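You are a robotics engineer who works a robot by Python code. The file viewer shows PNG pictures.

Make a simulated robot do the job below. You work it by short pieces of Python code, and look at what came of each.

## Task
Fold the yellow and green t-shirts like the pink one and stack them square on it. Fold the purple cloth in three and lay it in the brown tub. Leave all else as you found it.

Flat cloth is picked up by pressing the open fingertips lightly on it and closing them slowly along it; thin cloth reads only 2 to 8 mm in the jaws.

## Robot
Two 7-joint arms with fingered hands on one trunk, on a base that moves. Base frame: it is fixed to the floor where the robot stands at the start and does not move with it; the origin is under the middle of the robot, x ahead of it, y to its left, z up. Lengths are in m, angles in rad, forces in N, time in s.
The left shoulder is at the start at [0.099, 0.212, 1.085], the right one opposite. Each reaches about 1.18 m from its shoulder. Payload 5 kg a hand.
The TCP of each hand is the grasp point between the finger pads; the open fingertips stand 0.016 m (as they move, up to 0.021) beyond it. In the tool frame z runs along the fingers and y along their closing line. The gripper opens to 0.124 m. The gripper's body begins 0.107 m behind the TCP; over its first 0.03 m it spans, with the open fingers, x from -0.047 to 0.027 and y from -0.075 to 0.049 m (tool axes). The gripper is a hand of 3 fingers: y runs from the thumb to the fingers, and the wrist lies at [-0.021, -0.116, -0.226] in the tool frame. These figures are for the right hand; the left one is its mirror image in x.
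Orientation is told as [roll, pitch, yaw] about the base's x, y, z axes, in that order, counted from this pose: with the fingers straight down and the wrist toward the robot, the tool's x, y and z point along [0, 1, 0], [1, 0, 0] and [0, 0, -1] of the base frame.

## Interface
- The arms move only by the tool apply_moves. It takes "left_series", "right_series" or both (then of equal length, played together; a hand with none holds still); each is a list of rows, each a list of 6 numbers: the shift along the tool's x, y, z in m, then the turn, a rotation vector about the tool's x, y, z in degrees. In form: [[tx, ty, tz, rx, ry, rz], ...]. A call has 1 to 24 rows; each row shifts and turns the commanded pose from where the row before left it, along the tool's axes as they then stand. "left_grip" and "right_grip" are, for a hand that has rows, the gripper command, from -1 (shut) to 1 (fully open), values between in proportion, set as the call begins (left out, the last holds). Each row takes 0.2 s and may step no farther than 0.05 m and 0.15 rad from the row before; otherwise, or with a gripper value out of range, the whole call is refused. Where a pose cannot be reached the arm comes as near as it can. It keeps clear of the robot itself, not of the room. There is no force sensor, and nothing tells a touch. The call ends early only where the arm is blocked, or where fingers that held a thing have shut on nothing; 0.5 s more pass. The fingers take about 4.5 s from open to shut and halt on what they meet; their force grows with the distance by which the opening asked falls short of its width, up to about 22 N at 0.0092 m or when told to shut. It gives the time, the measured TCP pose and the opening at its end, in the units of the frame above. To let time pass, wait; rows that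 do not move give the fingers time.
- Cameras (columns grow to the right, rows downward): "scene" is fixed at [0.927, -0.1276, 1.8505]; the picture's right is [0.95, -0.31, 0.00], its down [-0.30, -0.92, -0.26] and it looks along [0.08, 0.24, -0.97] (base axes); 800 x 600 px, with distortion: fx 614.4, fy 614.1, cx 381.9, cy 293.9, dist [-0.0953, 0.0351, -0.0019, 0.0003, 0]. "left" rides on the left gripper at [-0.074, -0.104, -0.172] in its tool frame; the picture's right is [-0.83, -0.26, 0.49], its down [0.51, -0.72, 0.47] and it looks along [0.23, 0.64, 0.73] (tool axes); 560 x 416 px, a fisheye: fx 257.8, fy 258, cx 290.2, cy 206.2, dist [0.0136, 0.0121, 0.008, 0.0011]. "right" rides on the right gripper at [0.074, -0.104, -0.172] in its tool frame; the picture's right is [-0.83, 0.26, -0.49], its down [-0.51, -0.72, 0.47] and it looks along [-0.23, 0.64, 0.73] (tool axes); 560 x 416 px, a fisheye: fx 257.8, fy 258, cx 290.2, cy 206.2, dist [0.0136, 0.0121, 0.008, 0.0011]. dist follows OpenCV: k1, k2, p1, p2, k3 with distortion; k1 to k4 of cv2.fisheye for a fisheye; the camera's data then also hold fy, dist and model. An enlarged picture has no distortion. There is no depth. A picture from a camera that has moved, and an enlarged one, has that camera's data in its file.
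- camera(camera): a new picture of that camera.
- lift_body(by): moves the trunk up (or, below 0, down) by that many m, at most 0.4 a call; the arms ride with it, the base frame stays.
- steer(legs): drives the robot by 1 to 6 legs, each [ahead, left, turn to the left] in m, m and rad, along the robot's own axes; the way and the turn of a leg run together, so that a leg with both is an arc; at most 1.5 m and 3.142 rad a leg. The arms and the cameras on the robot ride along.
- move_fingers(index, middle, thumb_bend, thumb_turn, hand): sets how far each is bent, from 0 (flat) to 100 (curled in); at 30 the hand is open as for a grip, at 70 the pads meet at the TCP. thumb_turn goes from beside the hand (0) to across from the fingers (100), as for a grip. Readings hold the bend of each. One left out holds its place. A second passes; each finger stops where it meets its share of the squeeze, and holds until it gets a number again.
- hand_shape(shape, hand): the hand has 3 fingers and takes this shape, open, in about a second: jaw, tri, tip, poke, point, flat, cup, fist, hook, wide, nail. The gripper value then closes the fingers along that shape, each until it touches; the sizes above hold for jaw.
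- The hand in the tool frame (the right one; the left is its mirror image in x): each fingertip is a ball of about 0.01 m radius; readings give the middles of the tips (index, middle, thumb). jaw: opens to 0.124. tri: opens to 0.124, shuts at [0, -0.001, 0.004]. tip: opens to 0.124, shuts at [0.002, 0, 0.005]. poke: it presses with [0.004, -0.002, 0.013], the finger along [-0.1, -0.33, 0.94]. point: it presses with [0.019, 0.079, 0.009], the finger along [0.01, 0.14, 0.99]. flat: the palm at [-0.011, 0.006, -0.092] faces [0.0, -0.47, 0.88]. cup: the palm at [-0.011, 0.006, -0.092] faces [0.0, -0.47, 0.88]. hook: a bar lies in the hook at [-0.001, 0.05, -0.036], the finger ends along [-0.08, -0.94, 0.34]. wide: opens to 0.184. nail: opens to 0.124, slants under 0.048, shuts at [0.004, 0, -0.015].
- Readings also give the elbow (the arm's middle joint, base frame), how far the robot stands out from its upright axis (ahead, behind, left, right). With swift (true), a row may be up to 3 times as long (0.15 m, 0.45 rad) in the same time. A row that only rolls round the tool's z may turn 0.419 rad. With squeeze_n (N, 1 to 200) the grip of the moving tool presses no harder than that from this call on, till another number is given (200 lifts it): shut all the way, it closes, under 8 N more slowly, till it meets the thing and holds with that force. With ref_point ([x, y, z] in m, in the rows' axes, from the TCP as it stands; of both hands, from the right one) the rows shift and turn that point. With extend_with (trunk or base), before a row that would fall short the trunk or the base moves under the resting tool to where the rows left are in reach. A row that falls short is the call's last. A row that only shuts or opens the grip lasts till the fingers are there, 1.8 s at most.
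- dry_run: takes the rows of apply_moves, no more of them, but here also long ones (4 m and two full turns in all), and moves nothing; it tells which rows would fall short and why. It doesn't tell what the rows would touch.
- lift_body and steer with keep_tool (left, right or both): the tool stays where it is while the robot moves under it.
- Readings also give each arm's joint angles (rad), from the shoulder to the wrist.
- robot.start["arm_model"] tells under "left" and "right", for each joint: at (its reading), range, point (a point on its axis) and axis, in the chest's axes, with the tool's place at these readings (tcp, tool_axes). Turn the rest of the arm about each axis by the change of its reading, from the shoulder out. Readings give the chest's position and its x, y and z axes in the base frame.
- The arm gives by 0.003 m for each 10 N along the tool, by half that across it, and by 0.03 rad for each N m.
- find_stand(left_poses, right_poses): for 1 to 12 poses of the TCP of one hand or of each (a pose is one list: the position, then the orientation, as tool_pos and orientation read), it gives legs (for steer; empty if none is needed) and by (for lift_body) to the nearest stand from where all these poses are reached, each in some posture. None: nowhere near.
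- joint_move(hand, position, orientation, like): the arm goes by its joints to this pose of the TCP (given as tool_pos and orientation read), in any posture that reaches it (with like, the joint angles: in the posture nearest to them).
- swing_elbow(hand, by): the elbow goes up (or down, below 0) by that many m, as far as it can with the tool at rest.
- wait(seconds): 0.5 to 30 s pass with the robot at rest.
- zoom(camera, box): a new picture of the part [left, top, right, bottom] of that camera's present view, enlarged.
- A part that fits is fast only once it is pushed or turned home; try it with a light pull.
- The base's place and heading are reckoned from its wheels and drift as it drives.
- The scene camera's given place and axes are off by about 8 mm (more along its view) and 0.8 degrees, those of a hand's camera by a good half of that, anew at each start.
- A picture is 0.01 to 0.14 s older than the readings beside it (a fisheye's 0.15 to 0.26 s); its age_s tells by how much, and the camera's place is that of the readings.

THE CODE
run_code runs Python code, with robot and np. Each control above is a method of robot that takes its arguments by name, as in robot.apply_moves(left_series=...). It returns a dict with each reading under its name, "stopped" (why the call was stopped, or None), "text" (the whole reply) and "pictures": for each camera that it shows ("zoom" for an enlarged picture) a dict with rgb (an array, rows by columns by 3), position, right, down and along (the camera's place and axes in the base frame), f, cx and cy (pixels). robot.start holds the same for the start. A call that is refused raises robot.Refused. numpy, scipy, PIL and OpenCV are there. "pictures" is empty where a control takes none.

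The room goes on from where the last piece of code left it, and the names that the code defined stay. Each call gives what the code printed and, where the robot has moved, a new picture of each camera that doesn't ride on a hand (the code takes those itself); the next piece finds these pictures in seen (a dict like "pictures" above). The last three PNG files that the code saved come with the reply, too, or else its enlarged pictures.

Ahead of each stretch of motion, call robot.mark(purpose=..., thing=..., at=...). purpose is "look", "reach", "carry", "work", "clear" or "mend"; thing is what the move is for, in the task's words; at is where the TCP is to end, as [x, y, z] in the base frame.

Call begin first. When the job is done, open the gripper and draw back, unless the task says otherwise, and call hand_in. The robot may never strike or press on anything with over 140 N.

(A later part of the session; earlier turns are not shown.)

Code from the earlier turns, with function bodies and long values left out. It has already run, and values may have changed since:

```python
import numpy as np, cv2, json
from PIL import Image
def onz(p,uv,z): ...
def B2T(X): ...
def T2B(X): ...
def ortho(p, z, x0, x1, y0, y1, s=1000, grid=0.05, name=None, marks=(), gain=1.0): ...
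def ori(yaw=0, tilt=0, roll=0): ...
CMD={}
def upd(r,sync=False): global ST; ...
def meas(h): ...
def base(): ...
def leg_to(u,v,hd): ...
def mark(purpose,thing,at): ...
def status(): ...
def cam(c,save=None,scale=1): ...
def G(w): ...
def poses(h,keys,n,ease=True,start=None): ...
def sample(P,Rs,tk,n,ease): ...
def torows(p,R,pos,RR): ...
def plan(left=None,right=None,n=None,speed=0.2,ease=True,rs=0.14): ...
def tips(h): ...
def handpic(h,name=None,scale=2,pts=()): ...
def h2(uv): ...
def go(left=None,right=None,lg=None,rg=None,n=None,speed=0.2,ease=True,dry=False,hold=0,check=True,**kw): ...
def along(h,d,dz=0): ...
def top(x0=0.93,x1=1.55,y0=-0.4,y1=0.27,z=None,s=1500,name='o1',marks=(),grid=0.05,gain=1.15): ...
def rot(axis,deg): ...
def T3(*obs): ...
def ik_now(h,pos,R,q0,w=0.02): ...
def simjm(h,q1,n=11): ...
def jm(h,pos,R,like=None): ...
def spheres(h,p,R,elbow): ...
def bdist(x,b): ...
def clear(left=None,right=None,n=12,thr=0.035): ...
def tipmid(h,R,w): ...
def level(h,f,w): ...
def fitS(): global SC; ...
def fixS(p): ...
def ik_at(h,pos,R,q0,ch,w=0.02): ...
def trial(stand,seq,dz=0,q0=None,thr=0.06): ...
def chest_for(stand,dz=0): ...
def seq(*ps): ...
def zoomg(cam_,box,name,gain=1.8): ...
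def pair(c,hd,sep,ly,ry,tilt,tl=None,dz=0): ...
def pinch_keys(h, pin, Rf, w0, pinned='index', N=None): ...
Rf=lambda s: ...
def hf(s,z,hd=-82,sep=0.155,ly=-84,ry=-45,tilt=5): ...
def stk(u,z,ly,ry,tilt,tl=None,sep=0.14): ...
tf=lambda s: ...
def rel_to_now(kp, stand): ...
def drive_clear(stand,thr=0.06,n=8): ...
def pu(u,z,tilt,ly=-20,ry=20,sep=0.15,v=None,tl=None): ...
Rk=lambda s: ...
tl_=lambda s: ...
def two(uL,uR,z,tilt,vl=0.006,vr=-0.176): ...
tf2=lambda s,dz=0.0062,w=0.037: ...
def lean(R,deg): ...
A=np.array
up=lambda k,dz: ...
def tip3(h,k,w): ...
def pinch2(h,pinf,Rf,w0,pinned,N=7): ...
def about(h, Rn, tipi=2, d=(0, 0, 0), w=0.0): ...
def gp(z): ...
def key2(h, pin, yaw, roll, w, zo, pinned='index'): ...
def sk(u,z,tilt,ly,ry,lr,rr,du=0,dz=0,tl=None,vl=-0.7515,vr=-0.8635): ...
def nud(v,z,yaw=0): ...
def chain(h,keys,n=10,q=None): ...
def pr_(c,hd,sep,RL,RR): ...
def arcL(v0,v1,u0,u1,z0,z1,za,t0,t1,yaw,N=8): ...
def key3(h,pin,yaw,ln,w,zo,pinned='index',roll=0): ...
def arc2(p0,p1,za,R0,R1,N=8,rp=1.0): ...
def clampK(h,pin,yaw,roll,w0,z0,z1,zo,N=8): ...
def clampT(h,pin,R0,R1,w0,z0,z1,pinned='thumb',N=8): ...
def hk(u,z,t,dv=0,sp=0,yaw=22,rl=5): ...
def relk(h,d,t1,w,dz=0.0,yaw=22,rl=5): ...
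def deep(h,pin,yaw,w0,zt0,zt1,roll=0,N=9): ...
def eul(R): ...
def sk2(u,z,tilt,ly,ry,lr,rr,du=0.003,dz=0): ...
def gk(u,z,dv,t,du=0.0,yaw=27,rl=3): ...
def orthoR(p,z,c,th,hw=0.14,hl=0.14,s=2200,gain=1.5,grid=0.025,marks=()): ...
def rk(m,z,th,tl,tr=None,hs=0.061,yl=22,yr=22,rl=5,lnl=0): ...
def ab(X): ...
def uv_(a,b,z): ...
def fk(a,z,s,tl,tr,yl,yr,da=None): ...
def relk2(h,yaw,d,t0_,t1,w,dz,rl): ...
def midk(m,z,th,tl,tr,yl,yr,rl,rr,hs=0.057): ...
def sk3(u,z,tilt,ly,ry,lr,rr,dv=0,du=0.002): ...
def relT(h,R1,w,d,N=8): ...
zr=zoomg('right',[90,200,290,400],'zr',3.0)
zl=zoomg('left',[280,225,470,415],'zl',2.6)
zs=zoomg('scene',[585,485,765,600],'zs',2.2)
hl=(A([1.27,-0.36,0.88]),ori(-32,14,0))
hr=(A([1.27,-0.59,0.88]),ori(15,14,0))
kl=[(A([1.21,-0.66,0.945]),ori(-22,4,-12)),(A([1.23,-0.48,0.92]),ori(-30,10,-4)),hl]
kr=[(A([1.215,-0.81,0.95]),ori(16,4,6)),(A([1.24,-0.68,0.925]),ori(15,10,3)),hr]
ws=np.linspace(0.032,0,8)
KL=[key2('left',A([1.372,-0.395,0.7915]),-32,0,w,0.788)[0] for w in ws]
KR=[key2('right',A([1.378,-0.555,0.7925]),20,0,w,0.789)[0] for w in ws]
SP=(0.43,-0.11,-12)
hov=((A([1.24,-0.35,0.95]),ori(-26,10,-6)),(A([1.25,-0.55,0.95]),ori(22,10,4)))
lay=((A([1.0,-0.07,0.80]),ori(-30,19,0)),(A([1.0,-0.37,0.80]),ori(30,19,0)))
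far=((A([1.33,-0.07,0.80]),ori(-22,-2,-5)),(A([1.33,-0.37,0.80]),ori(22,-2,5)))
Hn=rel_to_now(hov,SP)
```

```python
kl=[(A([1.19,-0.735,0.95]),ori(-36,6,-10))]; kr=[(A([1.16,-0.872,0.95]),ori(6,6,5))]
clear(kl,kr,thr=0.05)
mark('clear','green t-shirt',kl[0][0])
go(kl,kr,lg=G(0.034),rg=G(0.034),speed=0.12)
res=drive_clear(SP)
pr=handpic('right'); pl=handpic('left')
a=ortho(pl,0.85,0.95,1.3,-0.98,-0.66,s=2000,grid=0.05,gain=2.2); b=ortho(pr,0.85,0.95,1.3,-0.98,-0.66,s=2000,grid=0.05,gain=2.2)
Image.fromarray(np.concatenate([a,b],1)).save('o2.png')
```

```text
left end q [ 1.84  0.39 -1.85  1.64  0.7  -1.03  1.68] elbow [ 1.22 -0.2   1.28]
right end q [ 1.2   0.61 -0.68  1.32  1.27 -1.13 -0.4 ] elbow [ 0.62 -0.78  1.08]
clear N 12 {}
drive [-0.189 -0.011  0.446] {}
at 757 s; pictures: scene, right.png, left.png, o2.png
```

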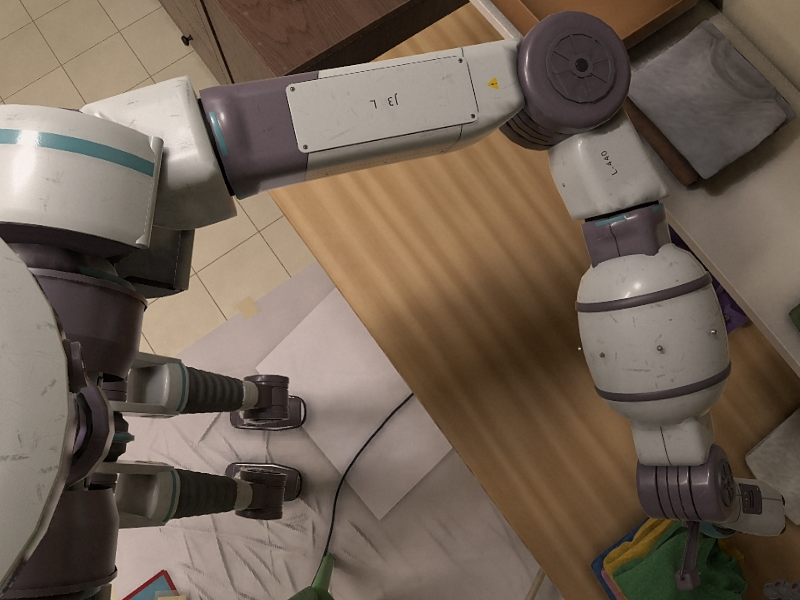

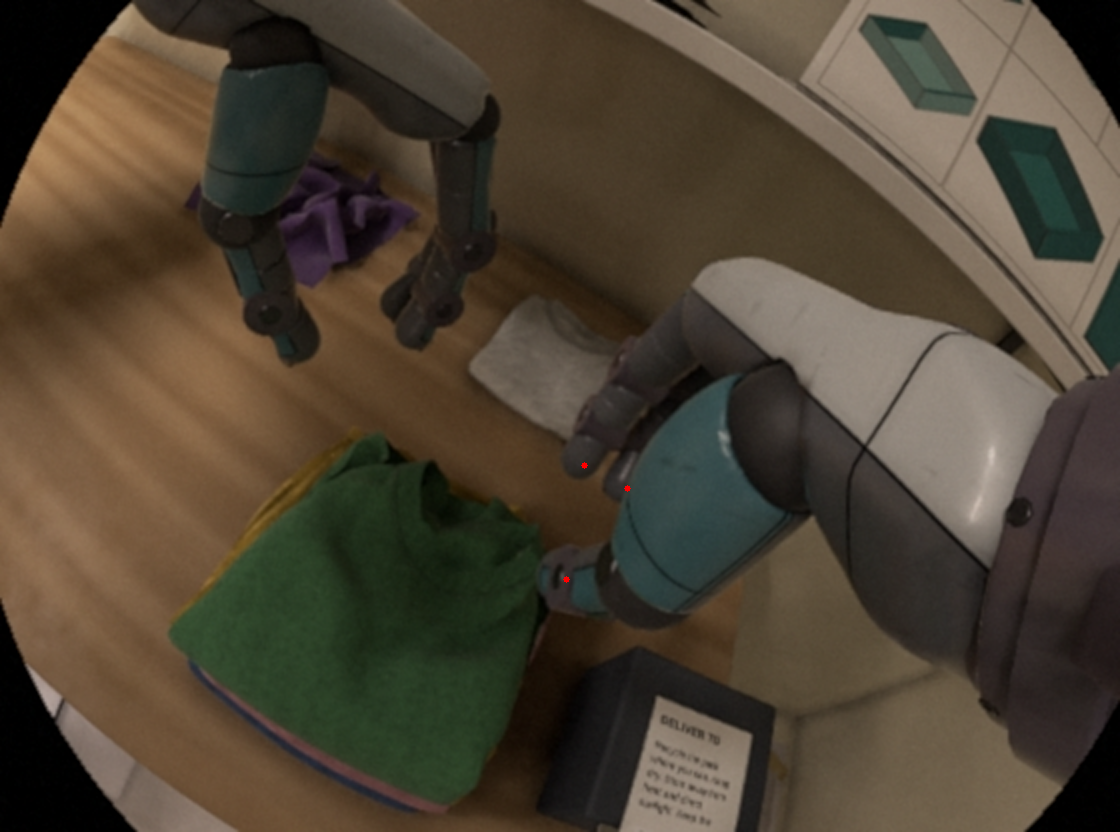

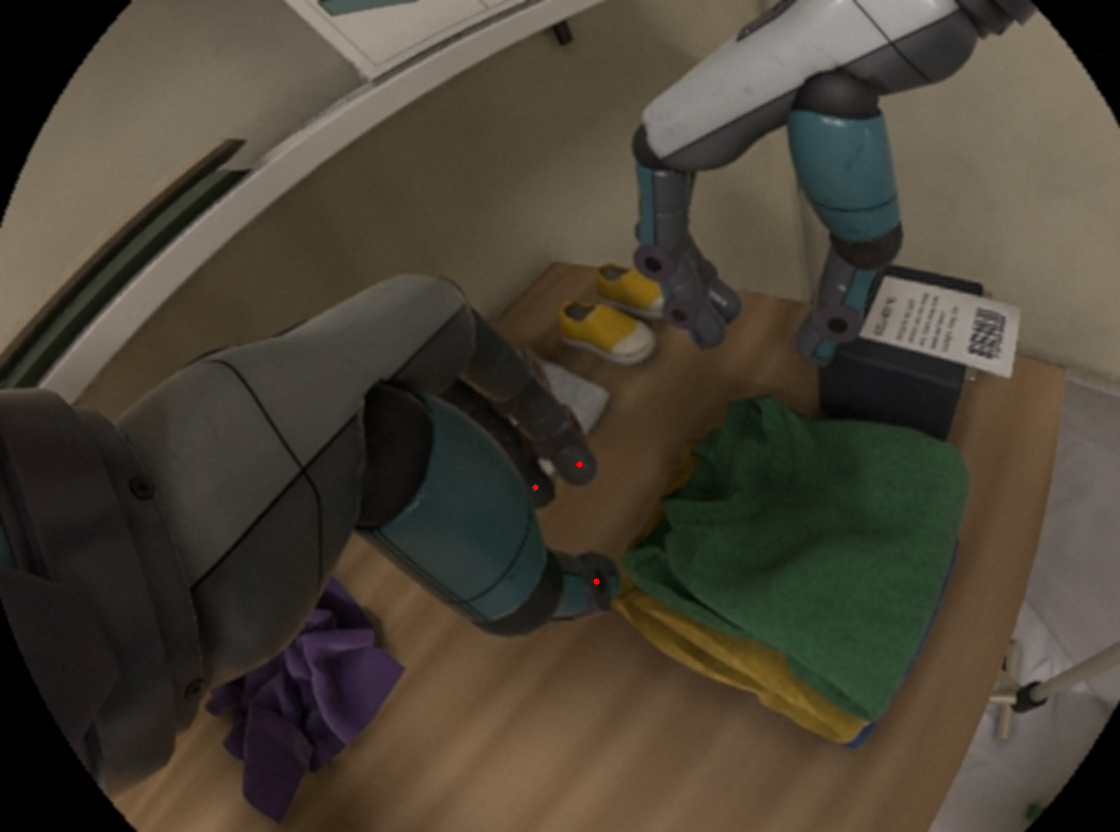

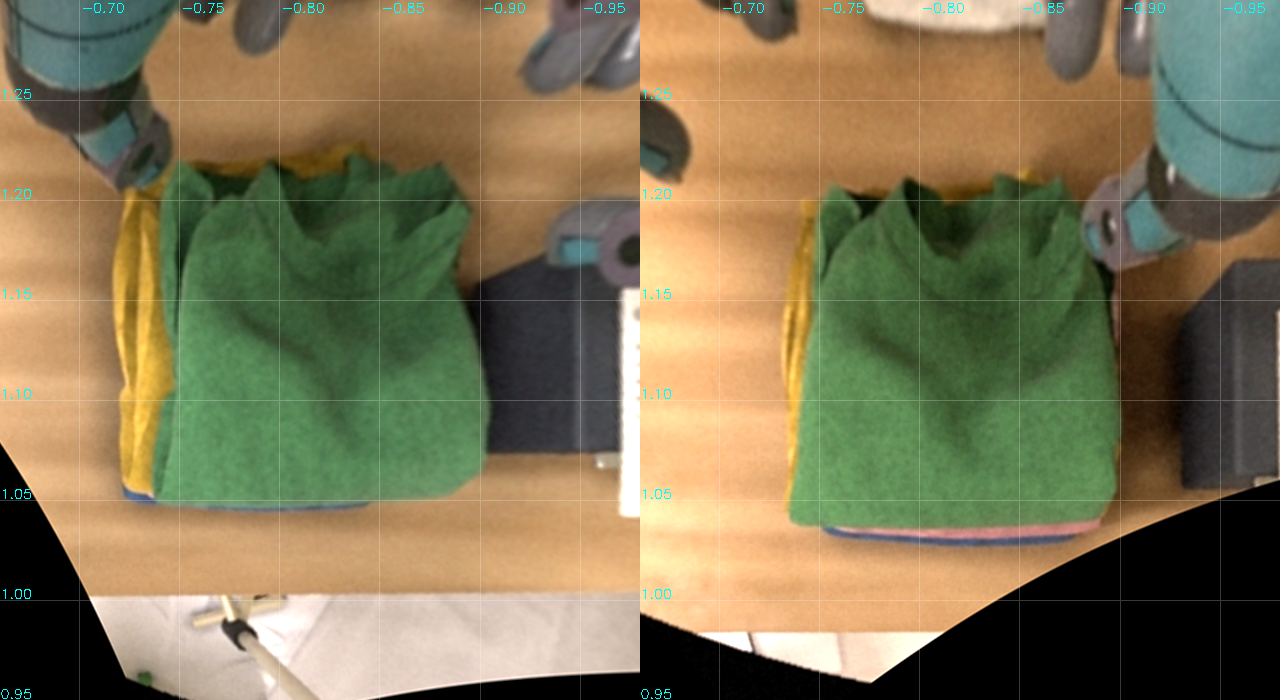

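```python
mark('reach','purple cloth',A([1.36,-0.47,0.80]))
r=upd(robot.steer(legs=[leg_to(*SP)]),True); print(r.get('stopped'))
status()
pr=handpic('right'); pl=handpic('left')
a=ortho(pl,0.782,1.25,1.62,-0.68,-0.28,s=1700,grid=0.05,gain=2.2); b=ortho(pr,0.782,1.25,1.62,-0.68,-0.28,s=1700,grid=0.05,gain=2.2)
Image.fromarray(np.concatenate([a,b],1)).save('o2.png')
```

```text
None
t 759.0 base [  0.429  -0.11  -11.688] chest [ 0.454  -0.114   1.3261]
left tcp [ 1.1967 -0.3549  0.9492] err [0. 0. 0.] rot err [0. 0. 0.] w 0.0323 elbow [0.99 0.14 1.28] q [ 1.84  0.39 -1.85  1.63  0.7  -1.03  1.68] bend [59.0, 59.0, 59.0, 100.0]
right tcp [ 1.2284 -0.4916  0.9501] err [0. 0. 0.] rot err [0. 0. 0.] w 0.0332 elbow [ 0.7  -0.64  1.08] q [ 1.2   0.61 -0.67  1.31  1.28 -1.13 -0.41] bend [59.0, 59.0, 59.0, 100.0]
at 759 s; pictures: scene, right.png, left.png, o2.png
```

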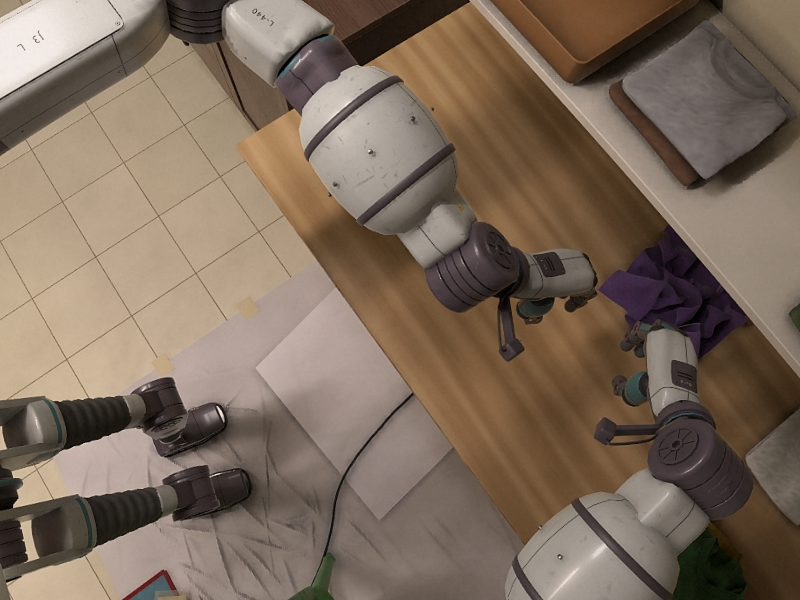

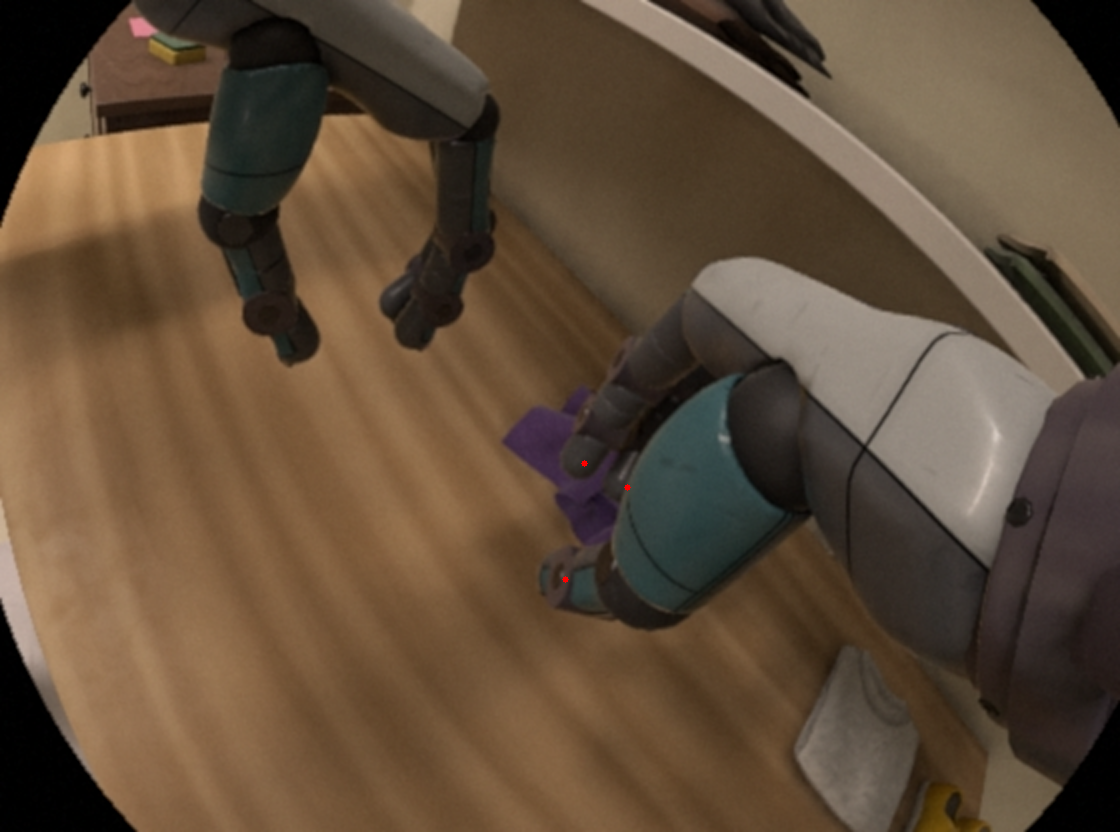

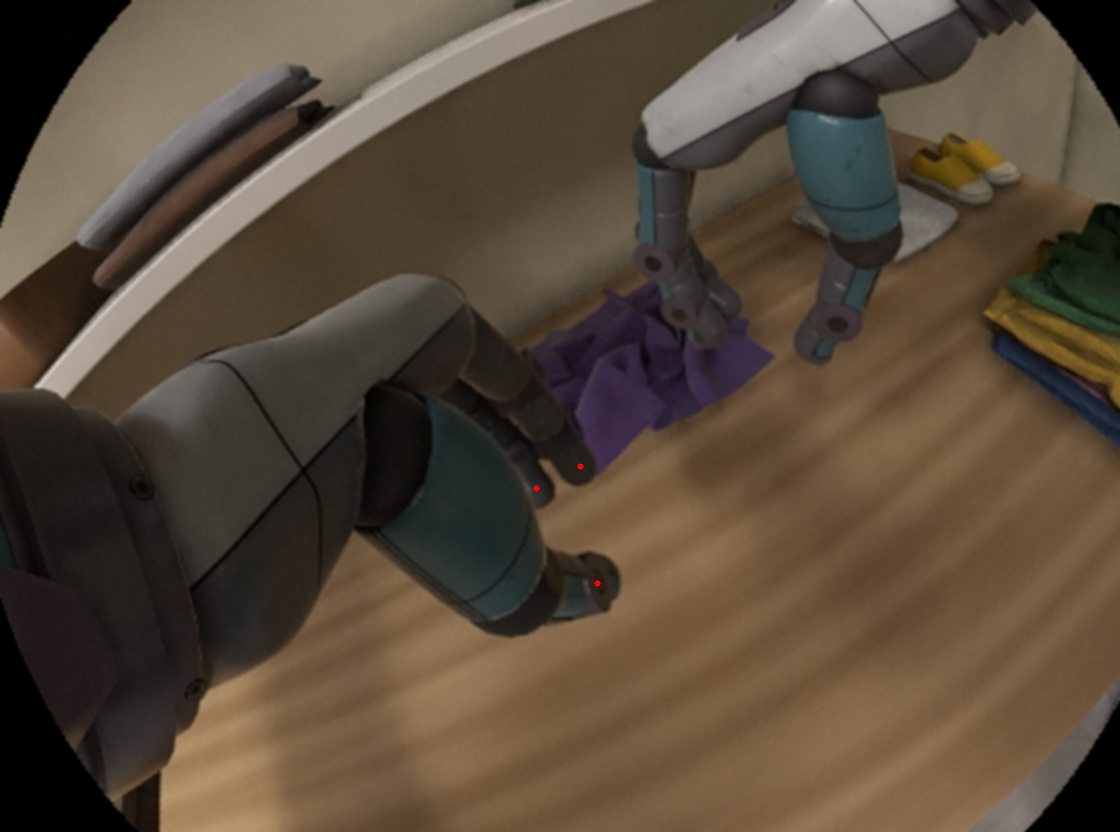

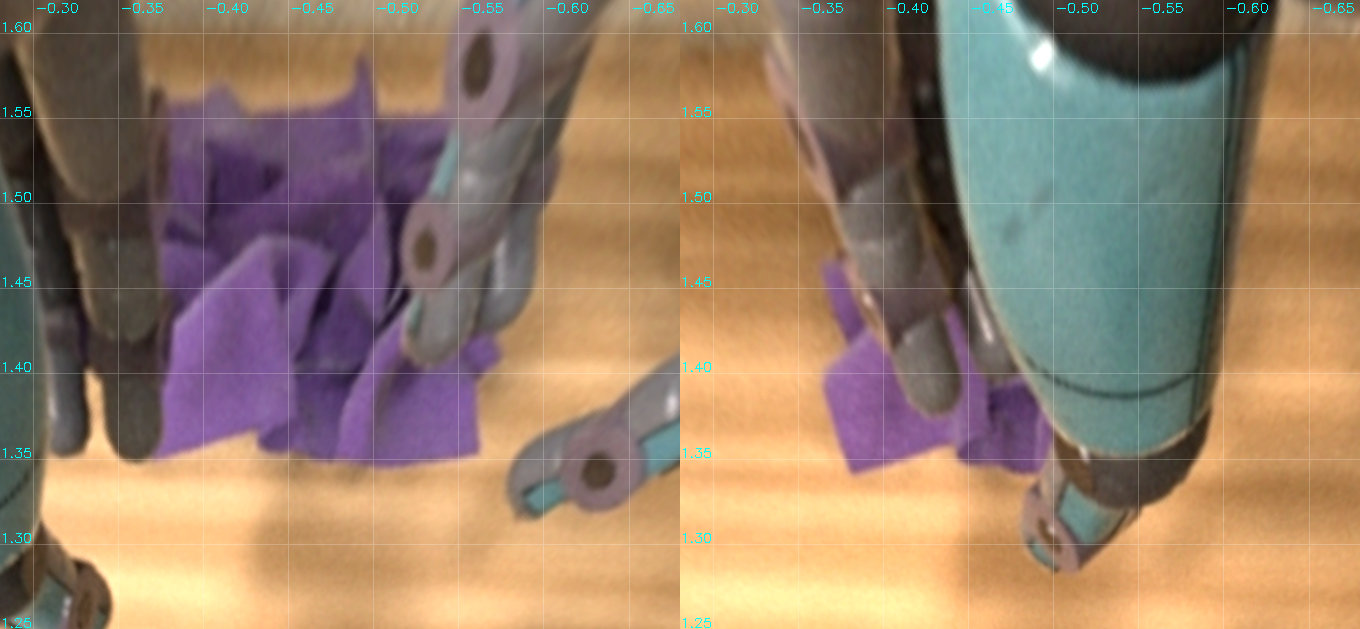

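```python
ws=np.linspace(0.032,0,8)
KL=[key2('left',A([1.376,-0.395,0.7915]),-36,0,w,0.788)[0] for w in ws]; KR=[key2('right',A([1.372,-0.548,0.7925]),32,0,w,0.789)[0] for w in ws]
hl=(KL[0][0]+A([-0.035,0.008,0.05]),ori(-36,12)); hr=(KR[0][0]+A([-0.035,-0.008,0.05]),ori(32,12))
clear([hl,KL[0],KL[-1]],[hr,KR[0],KR[-1]],thr=0.05,n=20); ok=go([hl,KL[0],KL[-1]],[hr,KR[0],KR[-1]],dry=True,n=20)
print(tip3('left',KL[0],0.032),tip3('right',KR[0],0.032))
```

```text
left end q [ 1.65  0.1  -1.99  0.75  1.02 -0.29  0.84] elbow [0.97 0.01 1.19]
right end q [ 1.46  0.22 -0.54  0.16  1.52 -0.83 -1.38] elbow [ 0.84 -0.5   1.15]
clear N 20 {('right', 'ik', ''): (-0.114, 19)}
N 20 ['right hand would fall short: row 15, 16, 17 (row 15: the arm is stretched; short by 0.007 m and 0.017 rad; the last pose is in reach with the trunk moved by -0.05 m; with extend_with the robot looks for a place from which the rows are in reach)']
[[ 1.376  -0.395   0.7915]
 [ 1.3907 -0.3748  0.7913]
 [ 1.3393 -0.3572  0.788 ]] [[ 1.372  -0.548   0.7925]
 [ 1.3853 -0.5692  0.7923]
 [ 1.3328 -0.5831  0.789 ]]
at 759 s; pictures: scene
```

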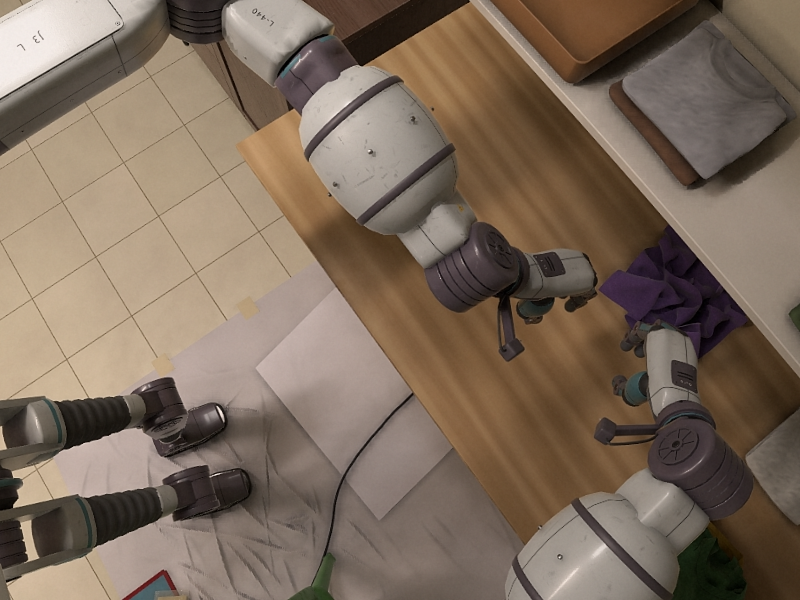

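```python
KL=[key2('left',A([1.377,-0.394,0.7915]),-28,0,w,0.788)[0] for w in ws]; KR=[key2('right',A([1.375,-0.549,0.7925]),15,0,w,0.7885)[0] for w in ws]
hl=(KL[0][0]+A([-0.035,0.008,0.05]),ori(-28,10)); hr=(KR[0][0]+A([-0.035,-0.008,0.05]),ori(15,12))
clear([hl,KL[0],KL[-1]],[hr,KR[0],KR[-1]],thr=0.05,n=20); ok=go([hl,KL[0],KL[-1]],[hr,KR[0],KR[-1]],dry=True,n=20)
if ok:
    mark('reach','purple cloth corners',KL[0][0])
    go([hl],[hr],lg=G(0.032),rg=G(0.032),speed=0.15)
    pr=handpic('right'); pl=handpic('left')
    a=ortho(pl,0.782,1.28,1.5,-0.55,-0.3,s=2500,grid=0.05,gain=2.2,marks=tip3('left',KL[0],0.032)); b=ortho(pr,0.782,1.28,1.5,-0.65,-0.4,s=2500,grid=0.05,gain=2.2,marks=tip3('right',KR[0],0.032))
    Image.fromarray(np.concatenate([a,b],1)).save('o2.png')
```

```text
left end q [ 1.63  0.1  -1.94  0.79  0.75 -0.43  1.14] elbow [0.97 0.01 1.18]
right end q [ 1.27  0.32 -0.61  0.6   1.23 -0.65 -0.74] elbow [ 0.78 -0.53  1.07]
clear N 20 {}
N 20 ['every row is in reach']
at 761 s; pictures: scene, right.png, left.png, o2.png
```

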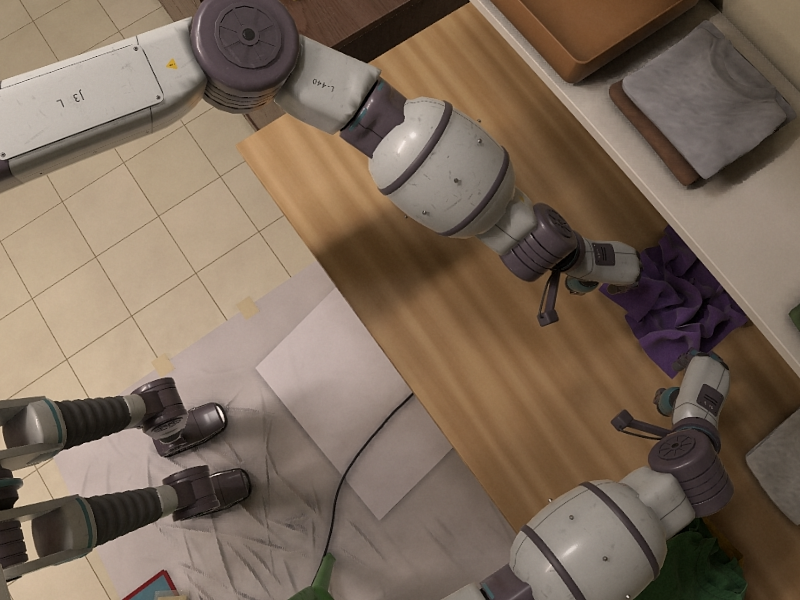

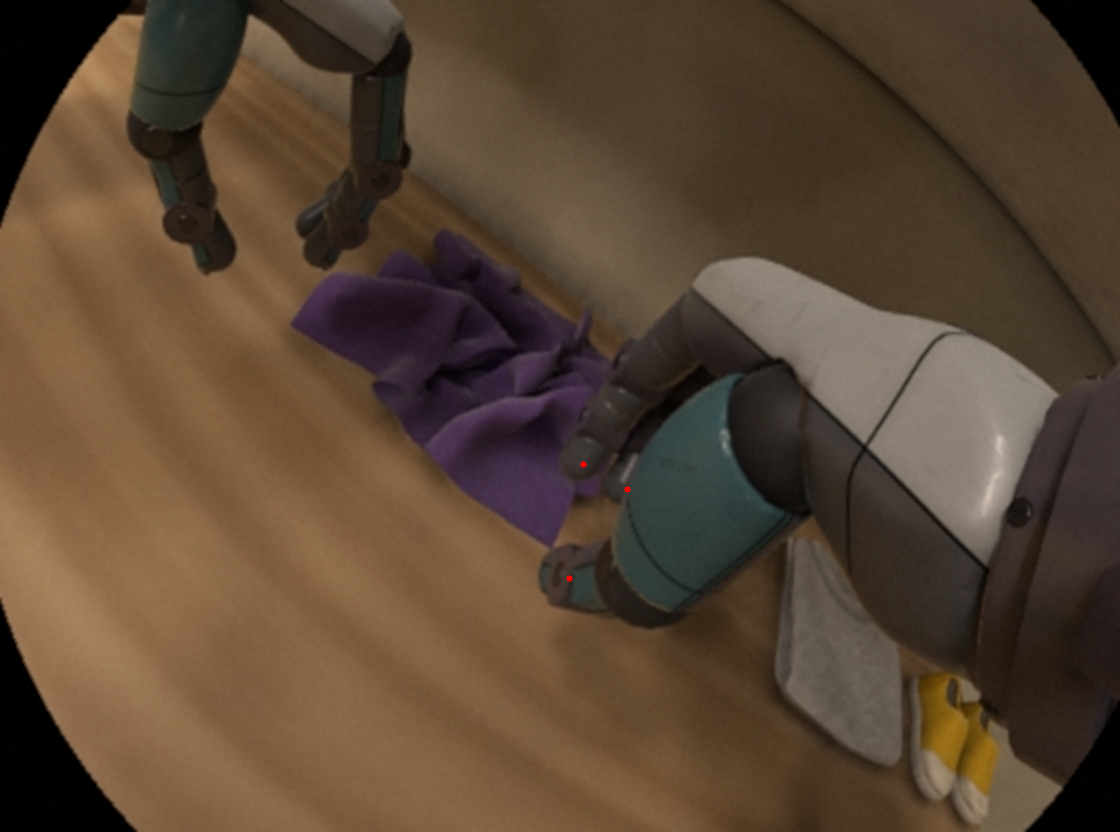

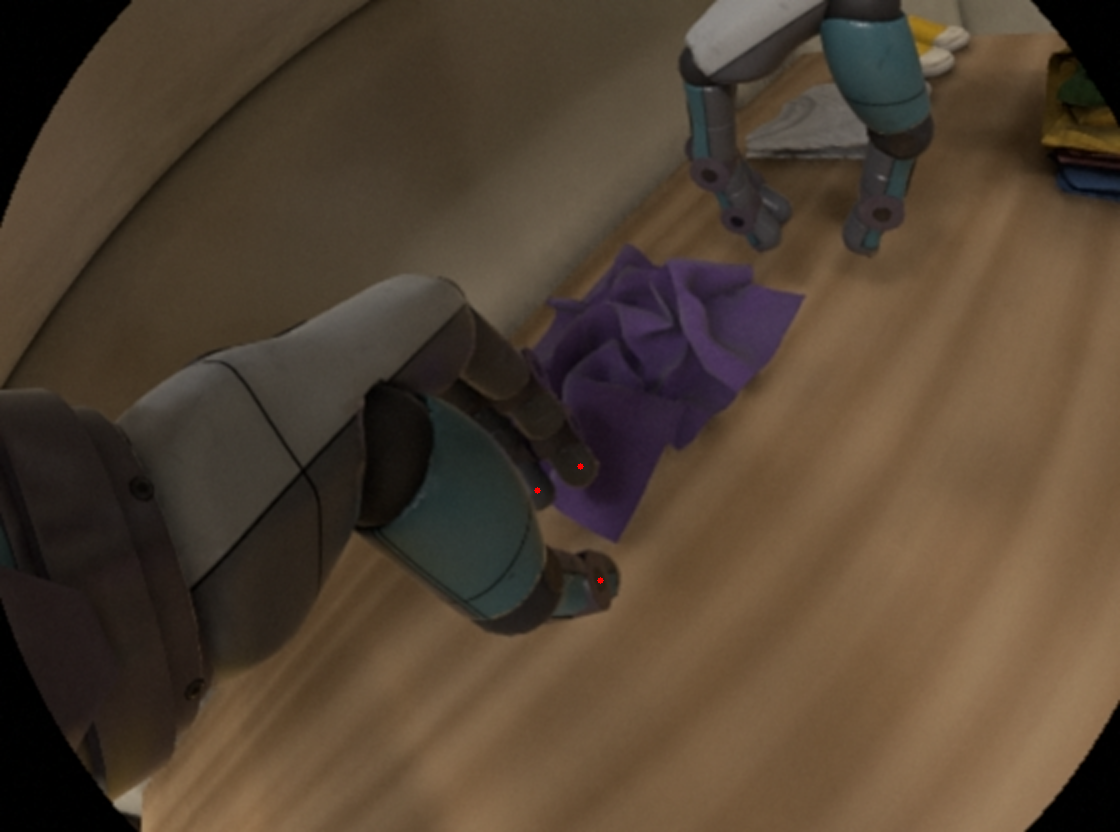

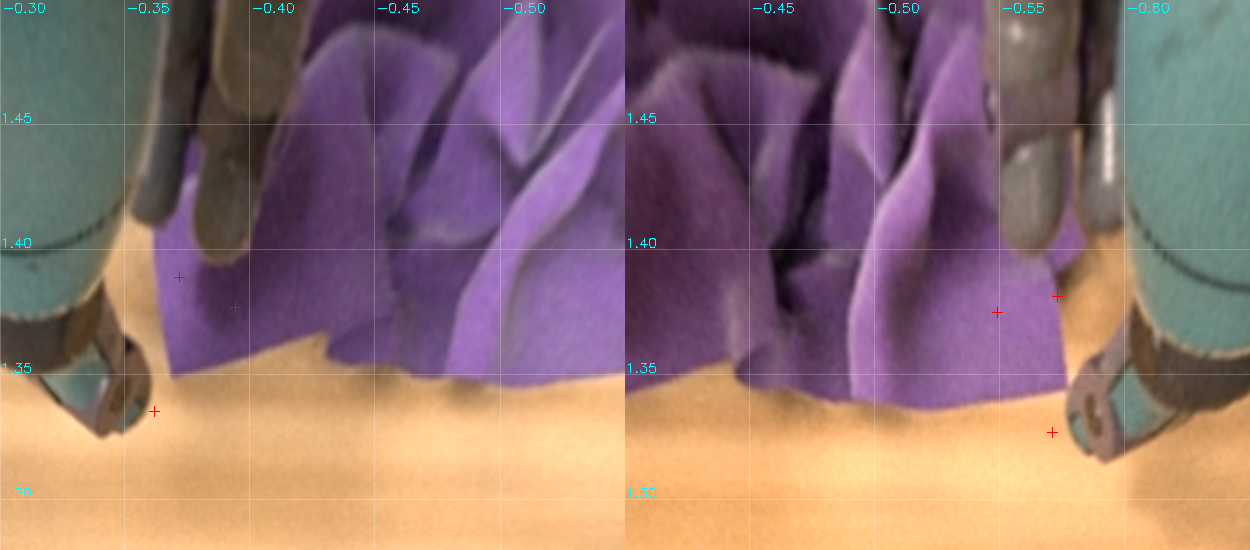

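```python
KL=[key2('left',A([1.379,-0.394,0.7912]),-28,0,w,0.788)[0] for w in ws]; KR=[key2('right',A([1.374,-0.549,0.792]),15,0,w,0.7885)[0] for w in ws]
go([(KL[0][0]+A([-0.004,0,0.02]),KL[0][1]),KL[0]],[(KR[0][0]+A([-0.004,0,0.02]),KR[0][1]),KR[0]],speed=0.08)
print(tips('left').round(4),tips('right').round(4))
go(KL[1:],KR[1:],lg=-1,rg=-1,n=7,ease=False,hold=3)
status(); print(tips('left').round(4),tips('right').round(4))
kl=[(CMD['left'][0]+A([-0.03,0.02,0.03]),ori(-28,15))]; kr=[(CMD['right'][0]+A([-0.03,-0.005,0.03]),ori(16,16))]
mark('work','purple cloth',A([1.05,-0.15,0.80]))
go(kl,kr,speed=0.07)
pr=handpic('right'); pl=handpic('left')
```

```text
[[ 1.3769 -0.3912  0.795 ]
 [ 1.3887 -0.3708  0.7949]
 [ 1.336  -0.3608  0.7925]] [[ 1.3717 -0.5485  0.7946]
 [ 1.3774 -0.5717  0.7951]
 [ 1.3233 -0.5711  0.791 ]]
t 765.0 base [  0.429  -0.11  -11.688] chest [ 0.4519 -0.1133  1.3263]
left tcp [ 1.3729 -0.381   0.7974] err [-0.0008 -0.0001  0.0037] rot err [-0.001  0.003  0.   ] w 0.0 elbow [0.97 0.   1.19] q [ 1.65  0.08 -2.    0.76  0.85 -0.41  1.11] bend [70.0, 72.0, 70.0, 100.0]
right tcp [ 1.3661 -0.56    0.7949] err [0.0002 0.0005 0.0006] rot err [-0.002 -0.004 -0.002] w 0.0 elbow [ 0.79 -0.53  1.08] q [ 1.28  0.31 -0.6   0.58  1.21 -0.66 -0.73] bend [71.0, 71.0, 70.0, 100.0]
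[[ 1.3721 -0.3911  0.7928]
 [ 1.3809 -0.3681  0.7938]
 [ 1.3673 -0.3773  0.792 ]] [[ 1.3661 -0.5518  0.7914]
 [ 1.3749 -0.574   0.7923]
 [ 1.3648 -0.5641  0.7926]]
at 767 s; pictures: scene, right.png, left.png
```

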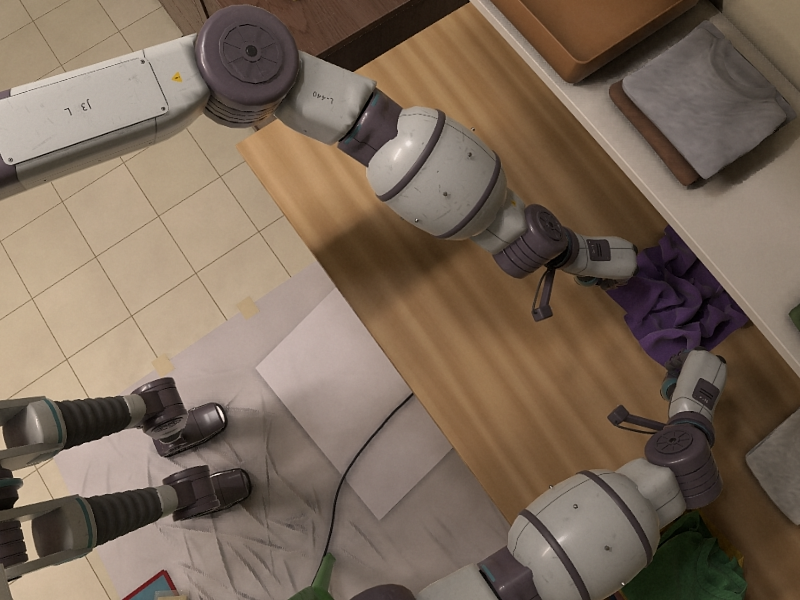

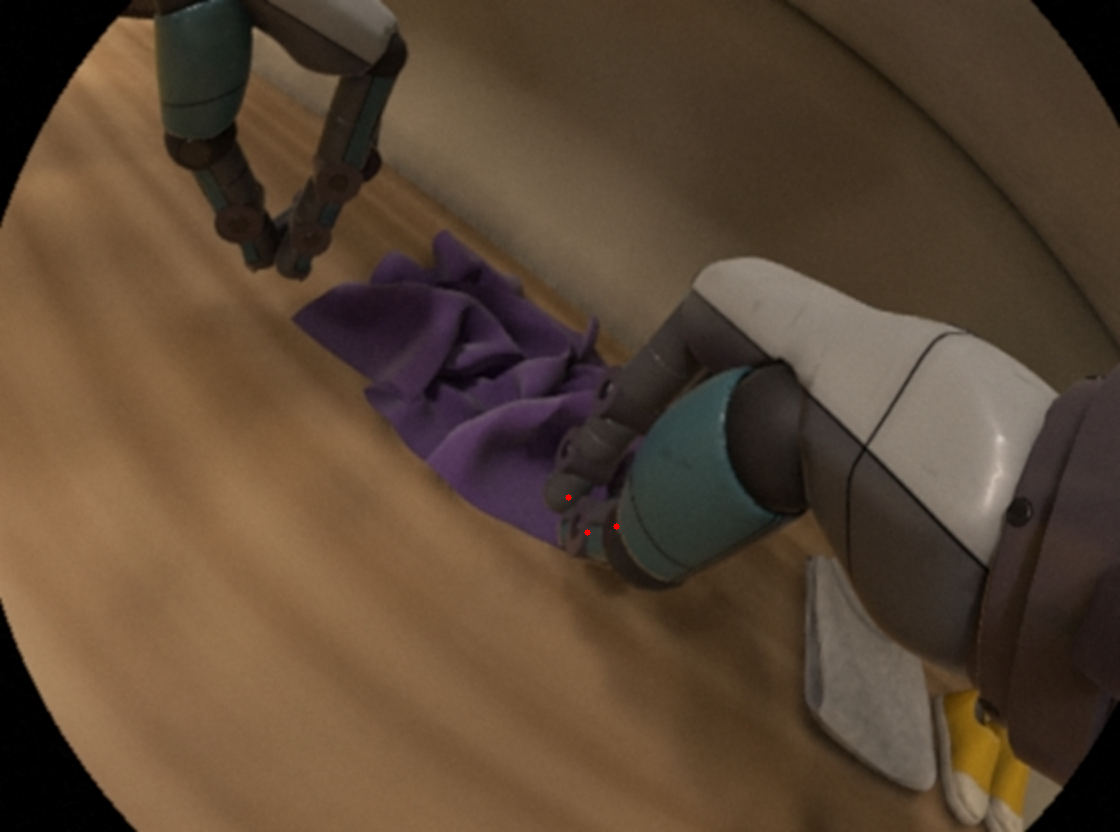

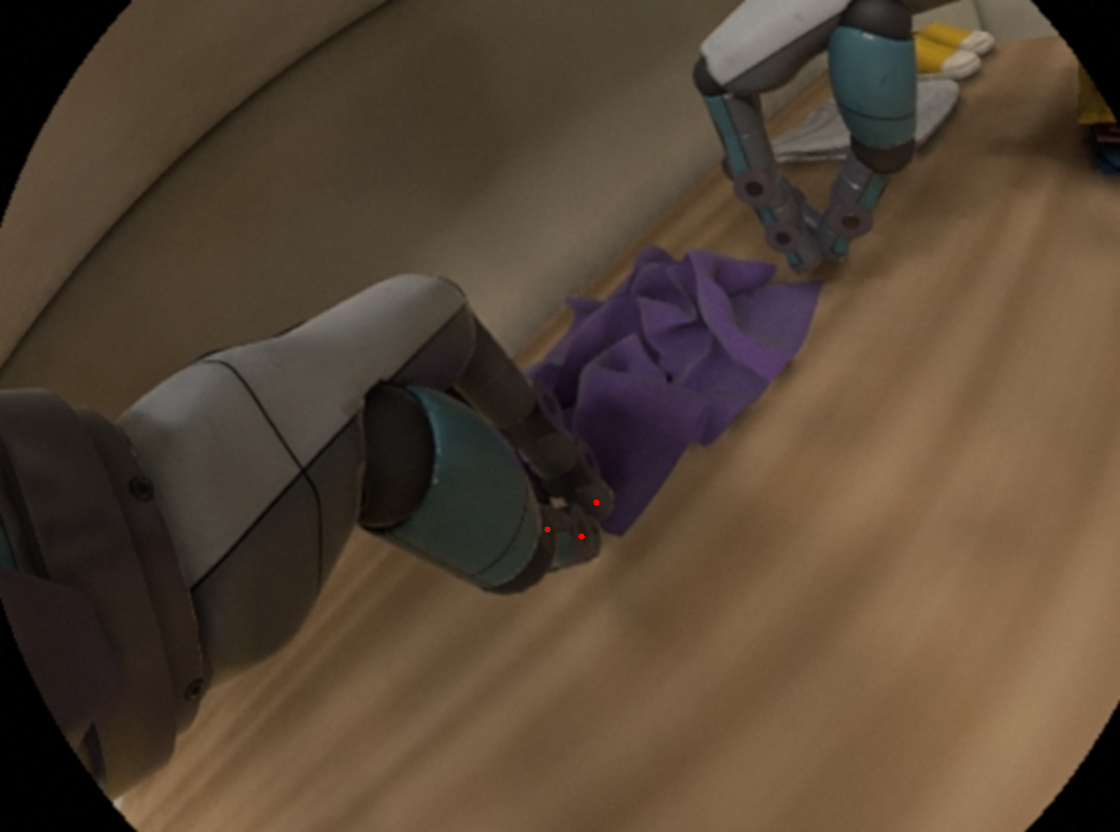

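```python
a=ortho(pl,0.782,1.28,1.5,-0.55,-0.3,s=2500,grid=0.05,gain=2.2); b=ortho(pr,0.782,1.28,1.5,-0.65,-0.4,s=2500,grid=0.05,gain=2.2)
zs=zoomg('scene',[590,215,760,385],'zs',2.0)
for yl,yr,w0 in((-30,18,0.036),(-30,8,0.034),(-30,0,0.034)):
    ws=np.linspace(w0,0,11)
    hd=lambda y:A([np.cos(np.radians(y)),np.sin(np.radians(y))]); 
    pinL=np.r_[A([1.357,-0.378])+(w0+0.02)*hd(yl)+0.009*hd(yl-90),0.7925]; pinR=np.r_[A([1.350,-0.565])+(w0+0.02)*hd(yr)+0.009*hd(yr+90),0.7925]
    KL=[key2('left',pinL,yl,0,w,0.789)[0] for w in ws]; KR=[key2('right',pinR,yr,0,w,0.789)[0] for w in ws]
    print(pinL,pinR)
    clear([KL[0],KL[-1]],[KR[0],KR[-1]],thr=0.05,n=12); ok=go([KL[0],KL[-1]],[KR[0],KR[-1]],dry=True,n=12)
Image.fromarray(np.concatenate([a,b],1)).save('o2.png')
```

```text
[ 1.401  -0.4138  0.7925] [ 1.4005 -0.5391  0.7925]
left end q [ 1.6  -0.02 -1.93  0.52  1.11 -0.33  0.75] elbow [ 0.95 -0.04  1.17]
right end q [ 1.46  0.17 -0.52  0.16  1.38 -0.65 -1.12] elbow [ 0.85 -0.48  1.15]
clear N 12 {('left', 'wrist', 'shelf'): (0.044, 6), ('right', 'ik', ''): (-0.041, 11)}
N 12 ['right hand would fall short: row 7 (row 7: the arm is stretched; short by 0.005 m and 0.017 rad; the last pose is in reach with the trunk moved by -0.15 m; with extend_with the robot looks for a place from which the rows are in reach)']
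[ 1.3993 -0.4128  0.7925] [ 1.4022 -0.5486  0.7925]
left end q [ 1.6  -0.01 -1.94  0.55  1.08 -0.33  0.79] elbow [ 0.95 -0.04  1.17]
right end q [ 1.35  0.25 -0.63  0.44  1.13 -0.57 -0.61] elbow [ 0.82 -0.5   1.1 ]
clear N 12 {('left', 'wrist', 'shelf'): (0.046, 6)}
N 12 ['every row is in reach']
[ 1.3993 -0.4128  0.7925] [ 1.404  -0.556   0.7925]
left end q [ 1.6  -0.01 -1.94  0.55  1.08 -0.33  0.79] elbow [ 0.95 -0.04  1.17]
right end q [ 1.31  0.28 -0.69  0.55  0.89 -0.54 -0.22] elbow [ 0.8  -0.51  1.09]
clear N 12 {('left', 'wrist', 'shelf'): (0.045, 7)}
N 12 ['every row is in reach']
at 767 s; pictures: scene, zs.png, o2.png
```

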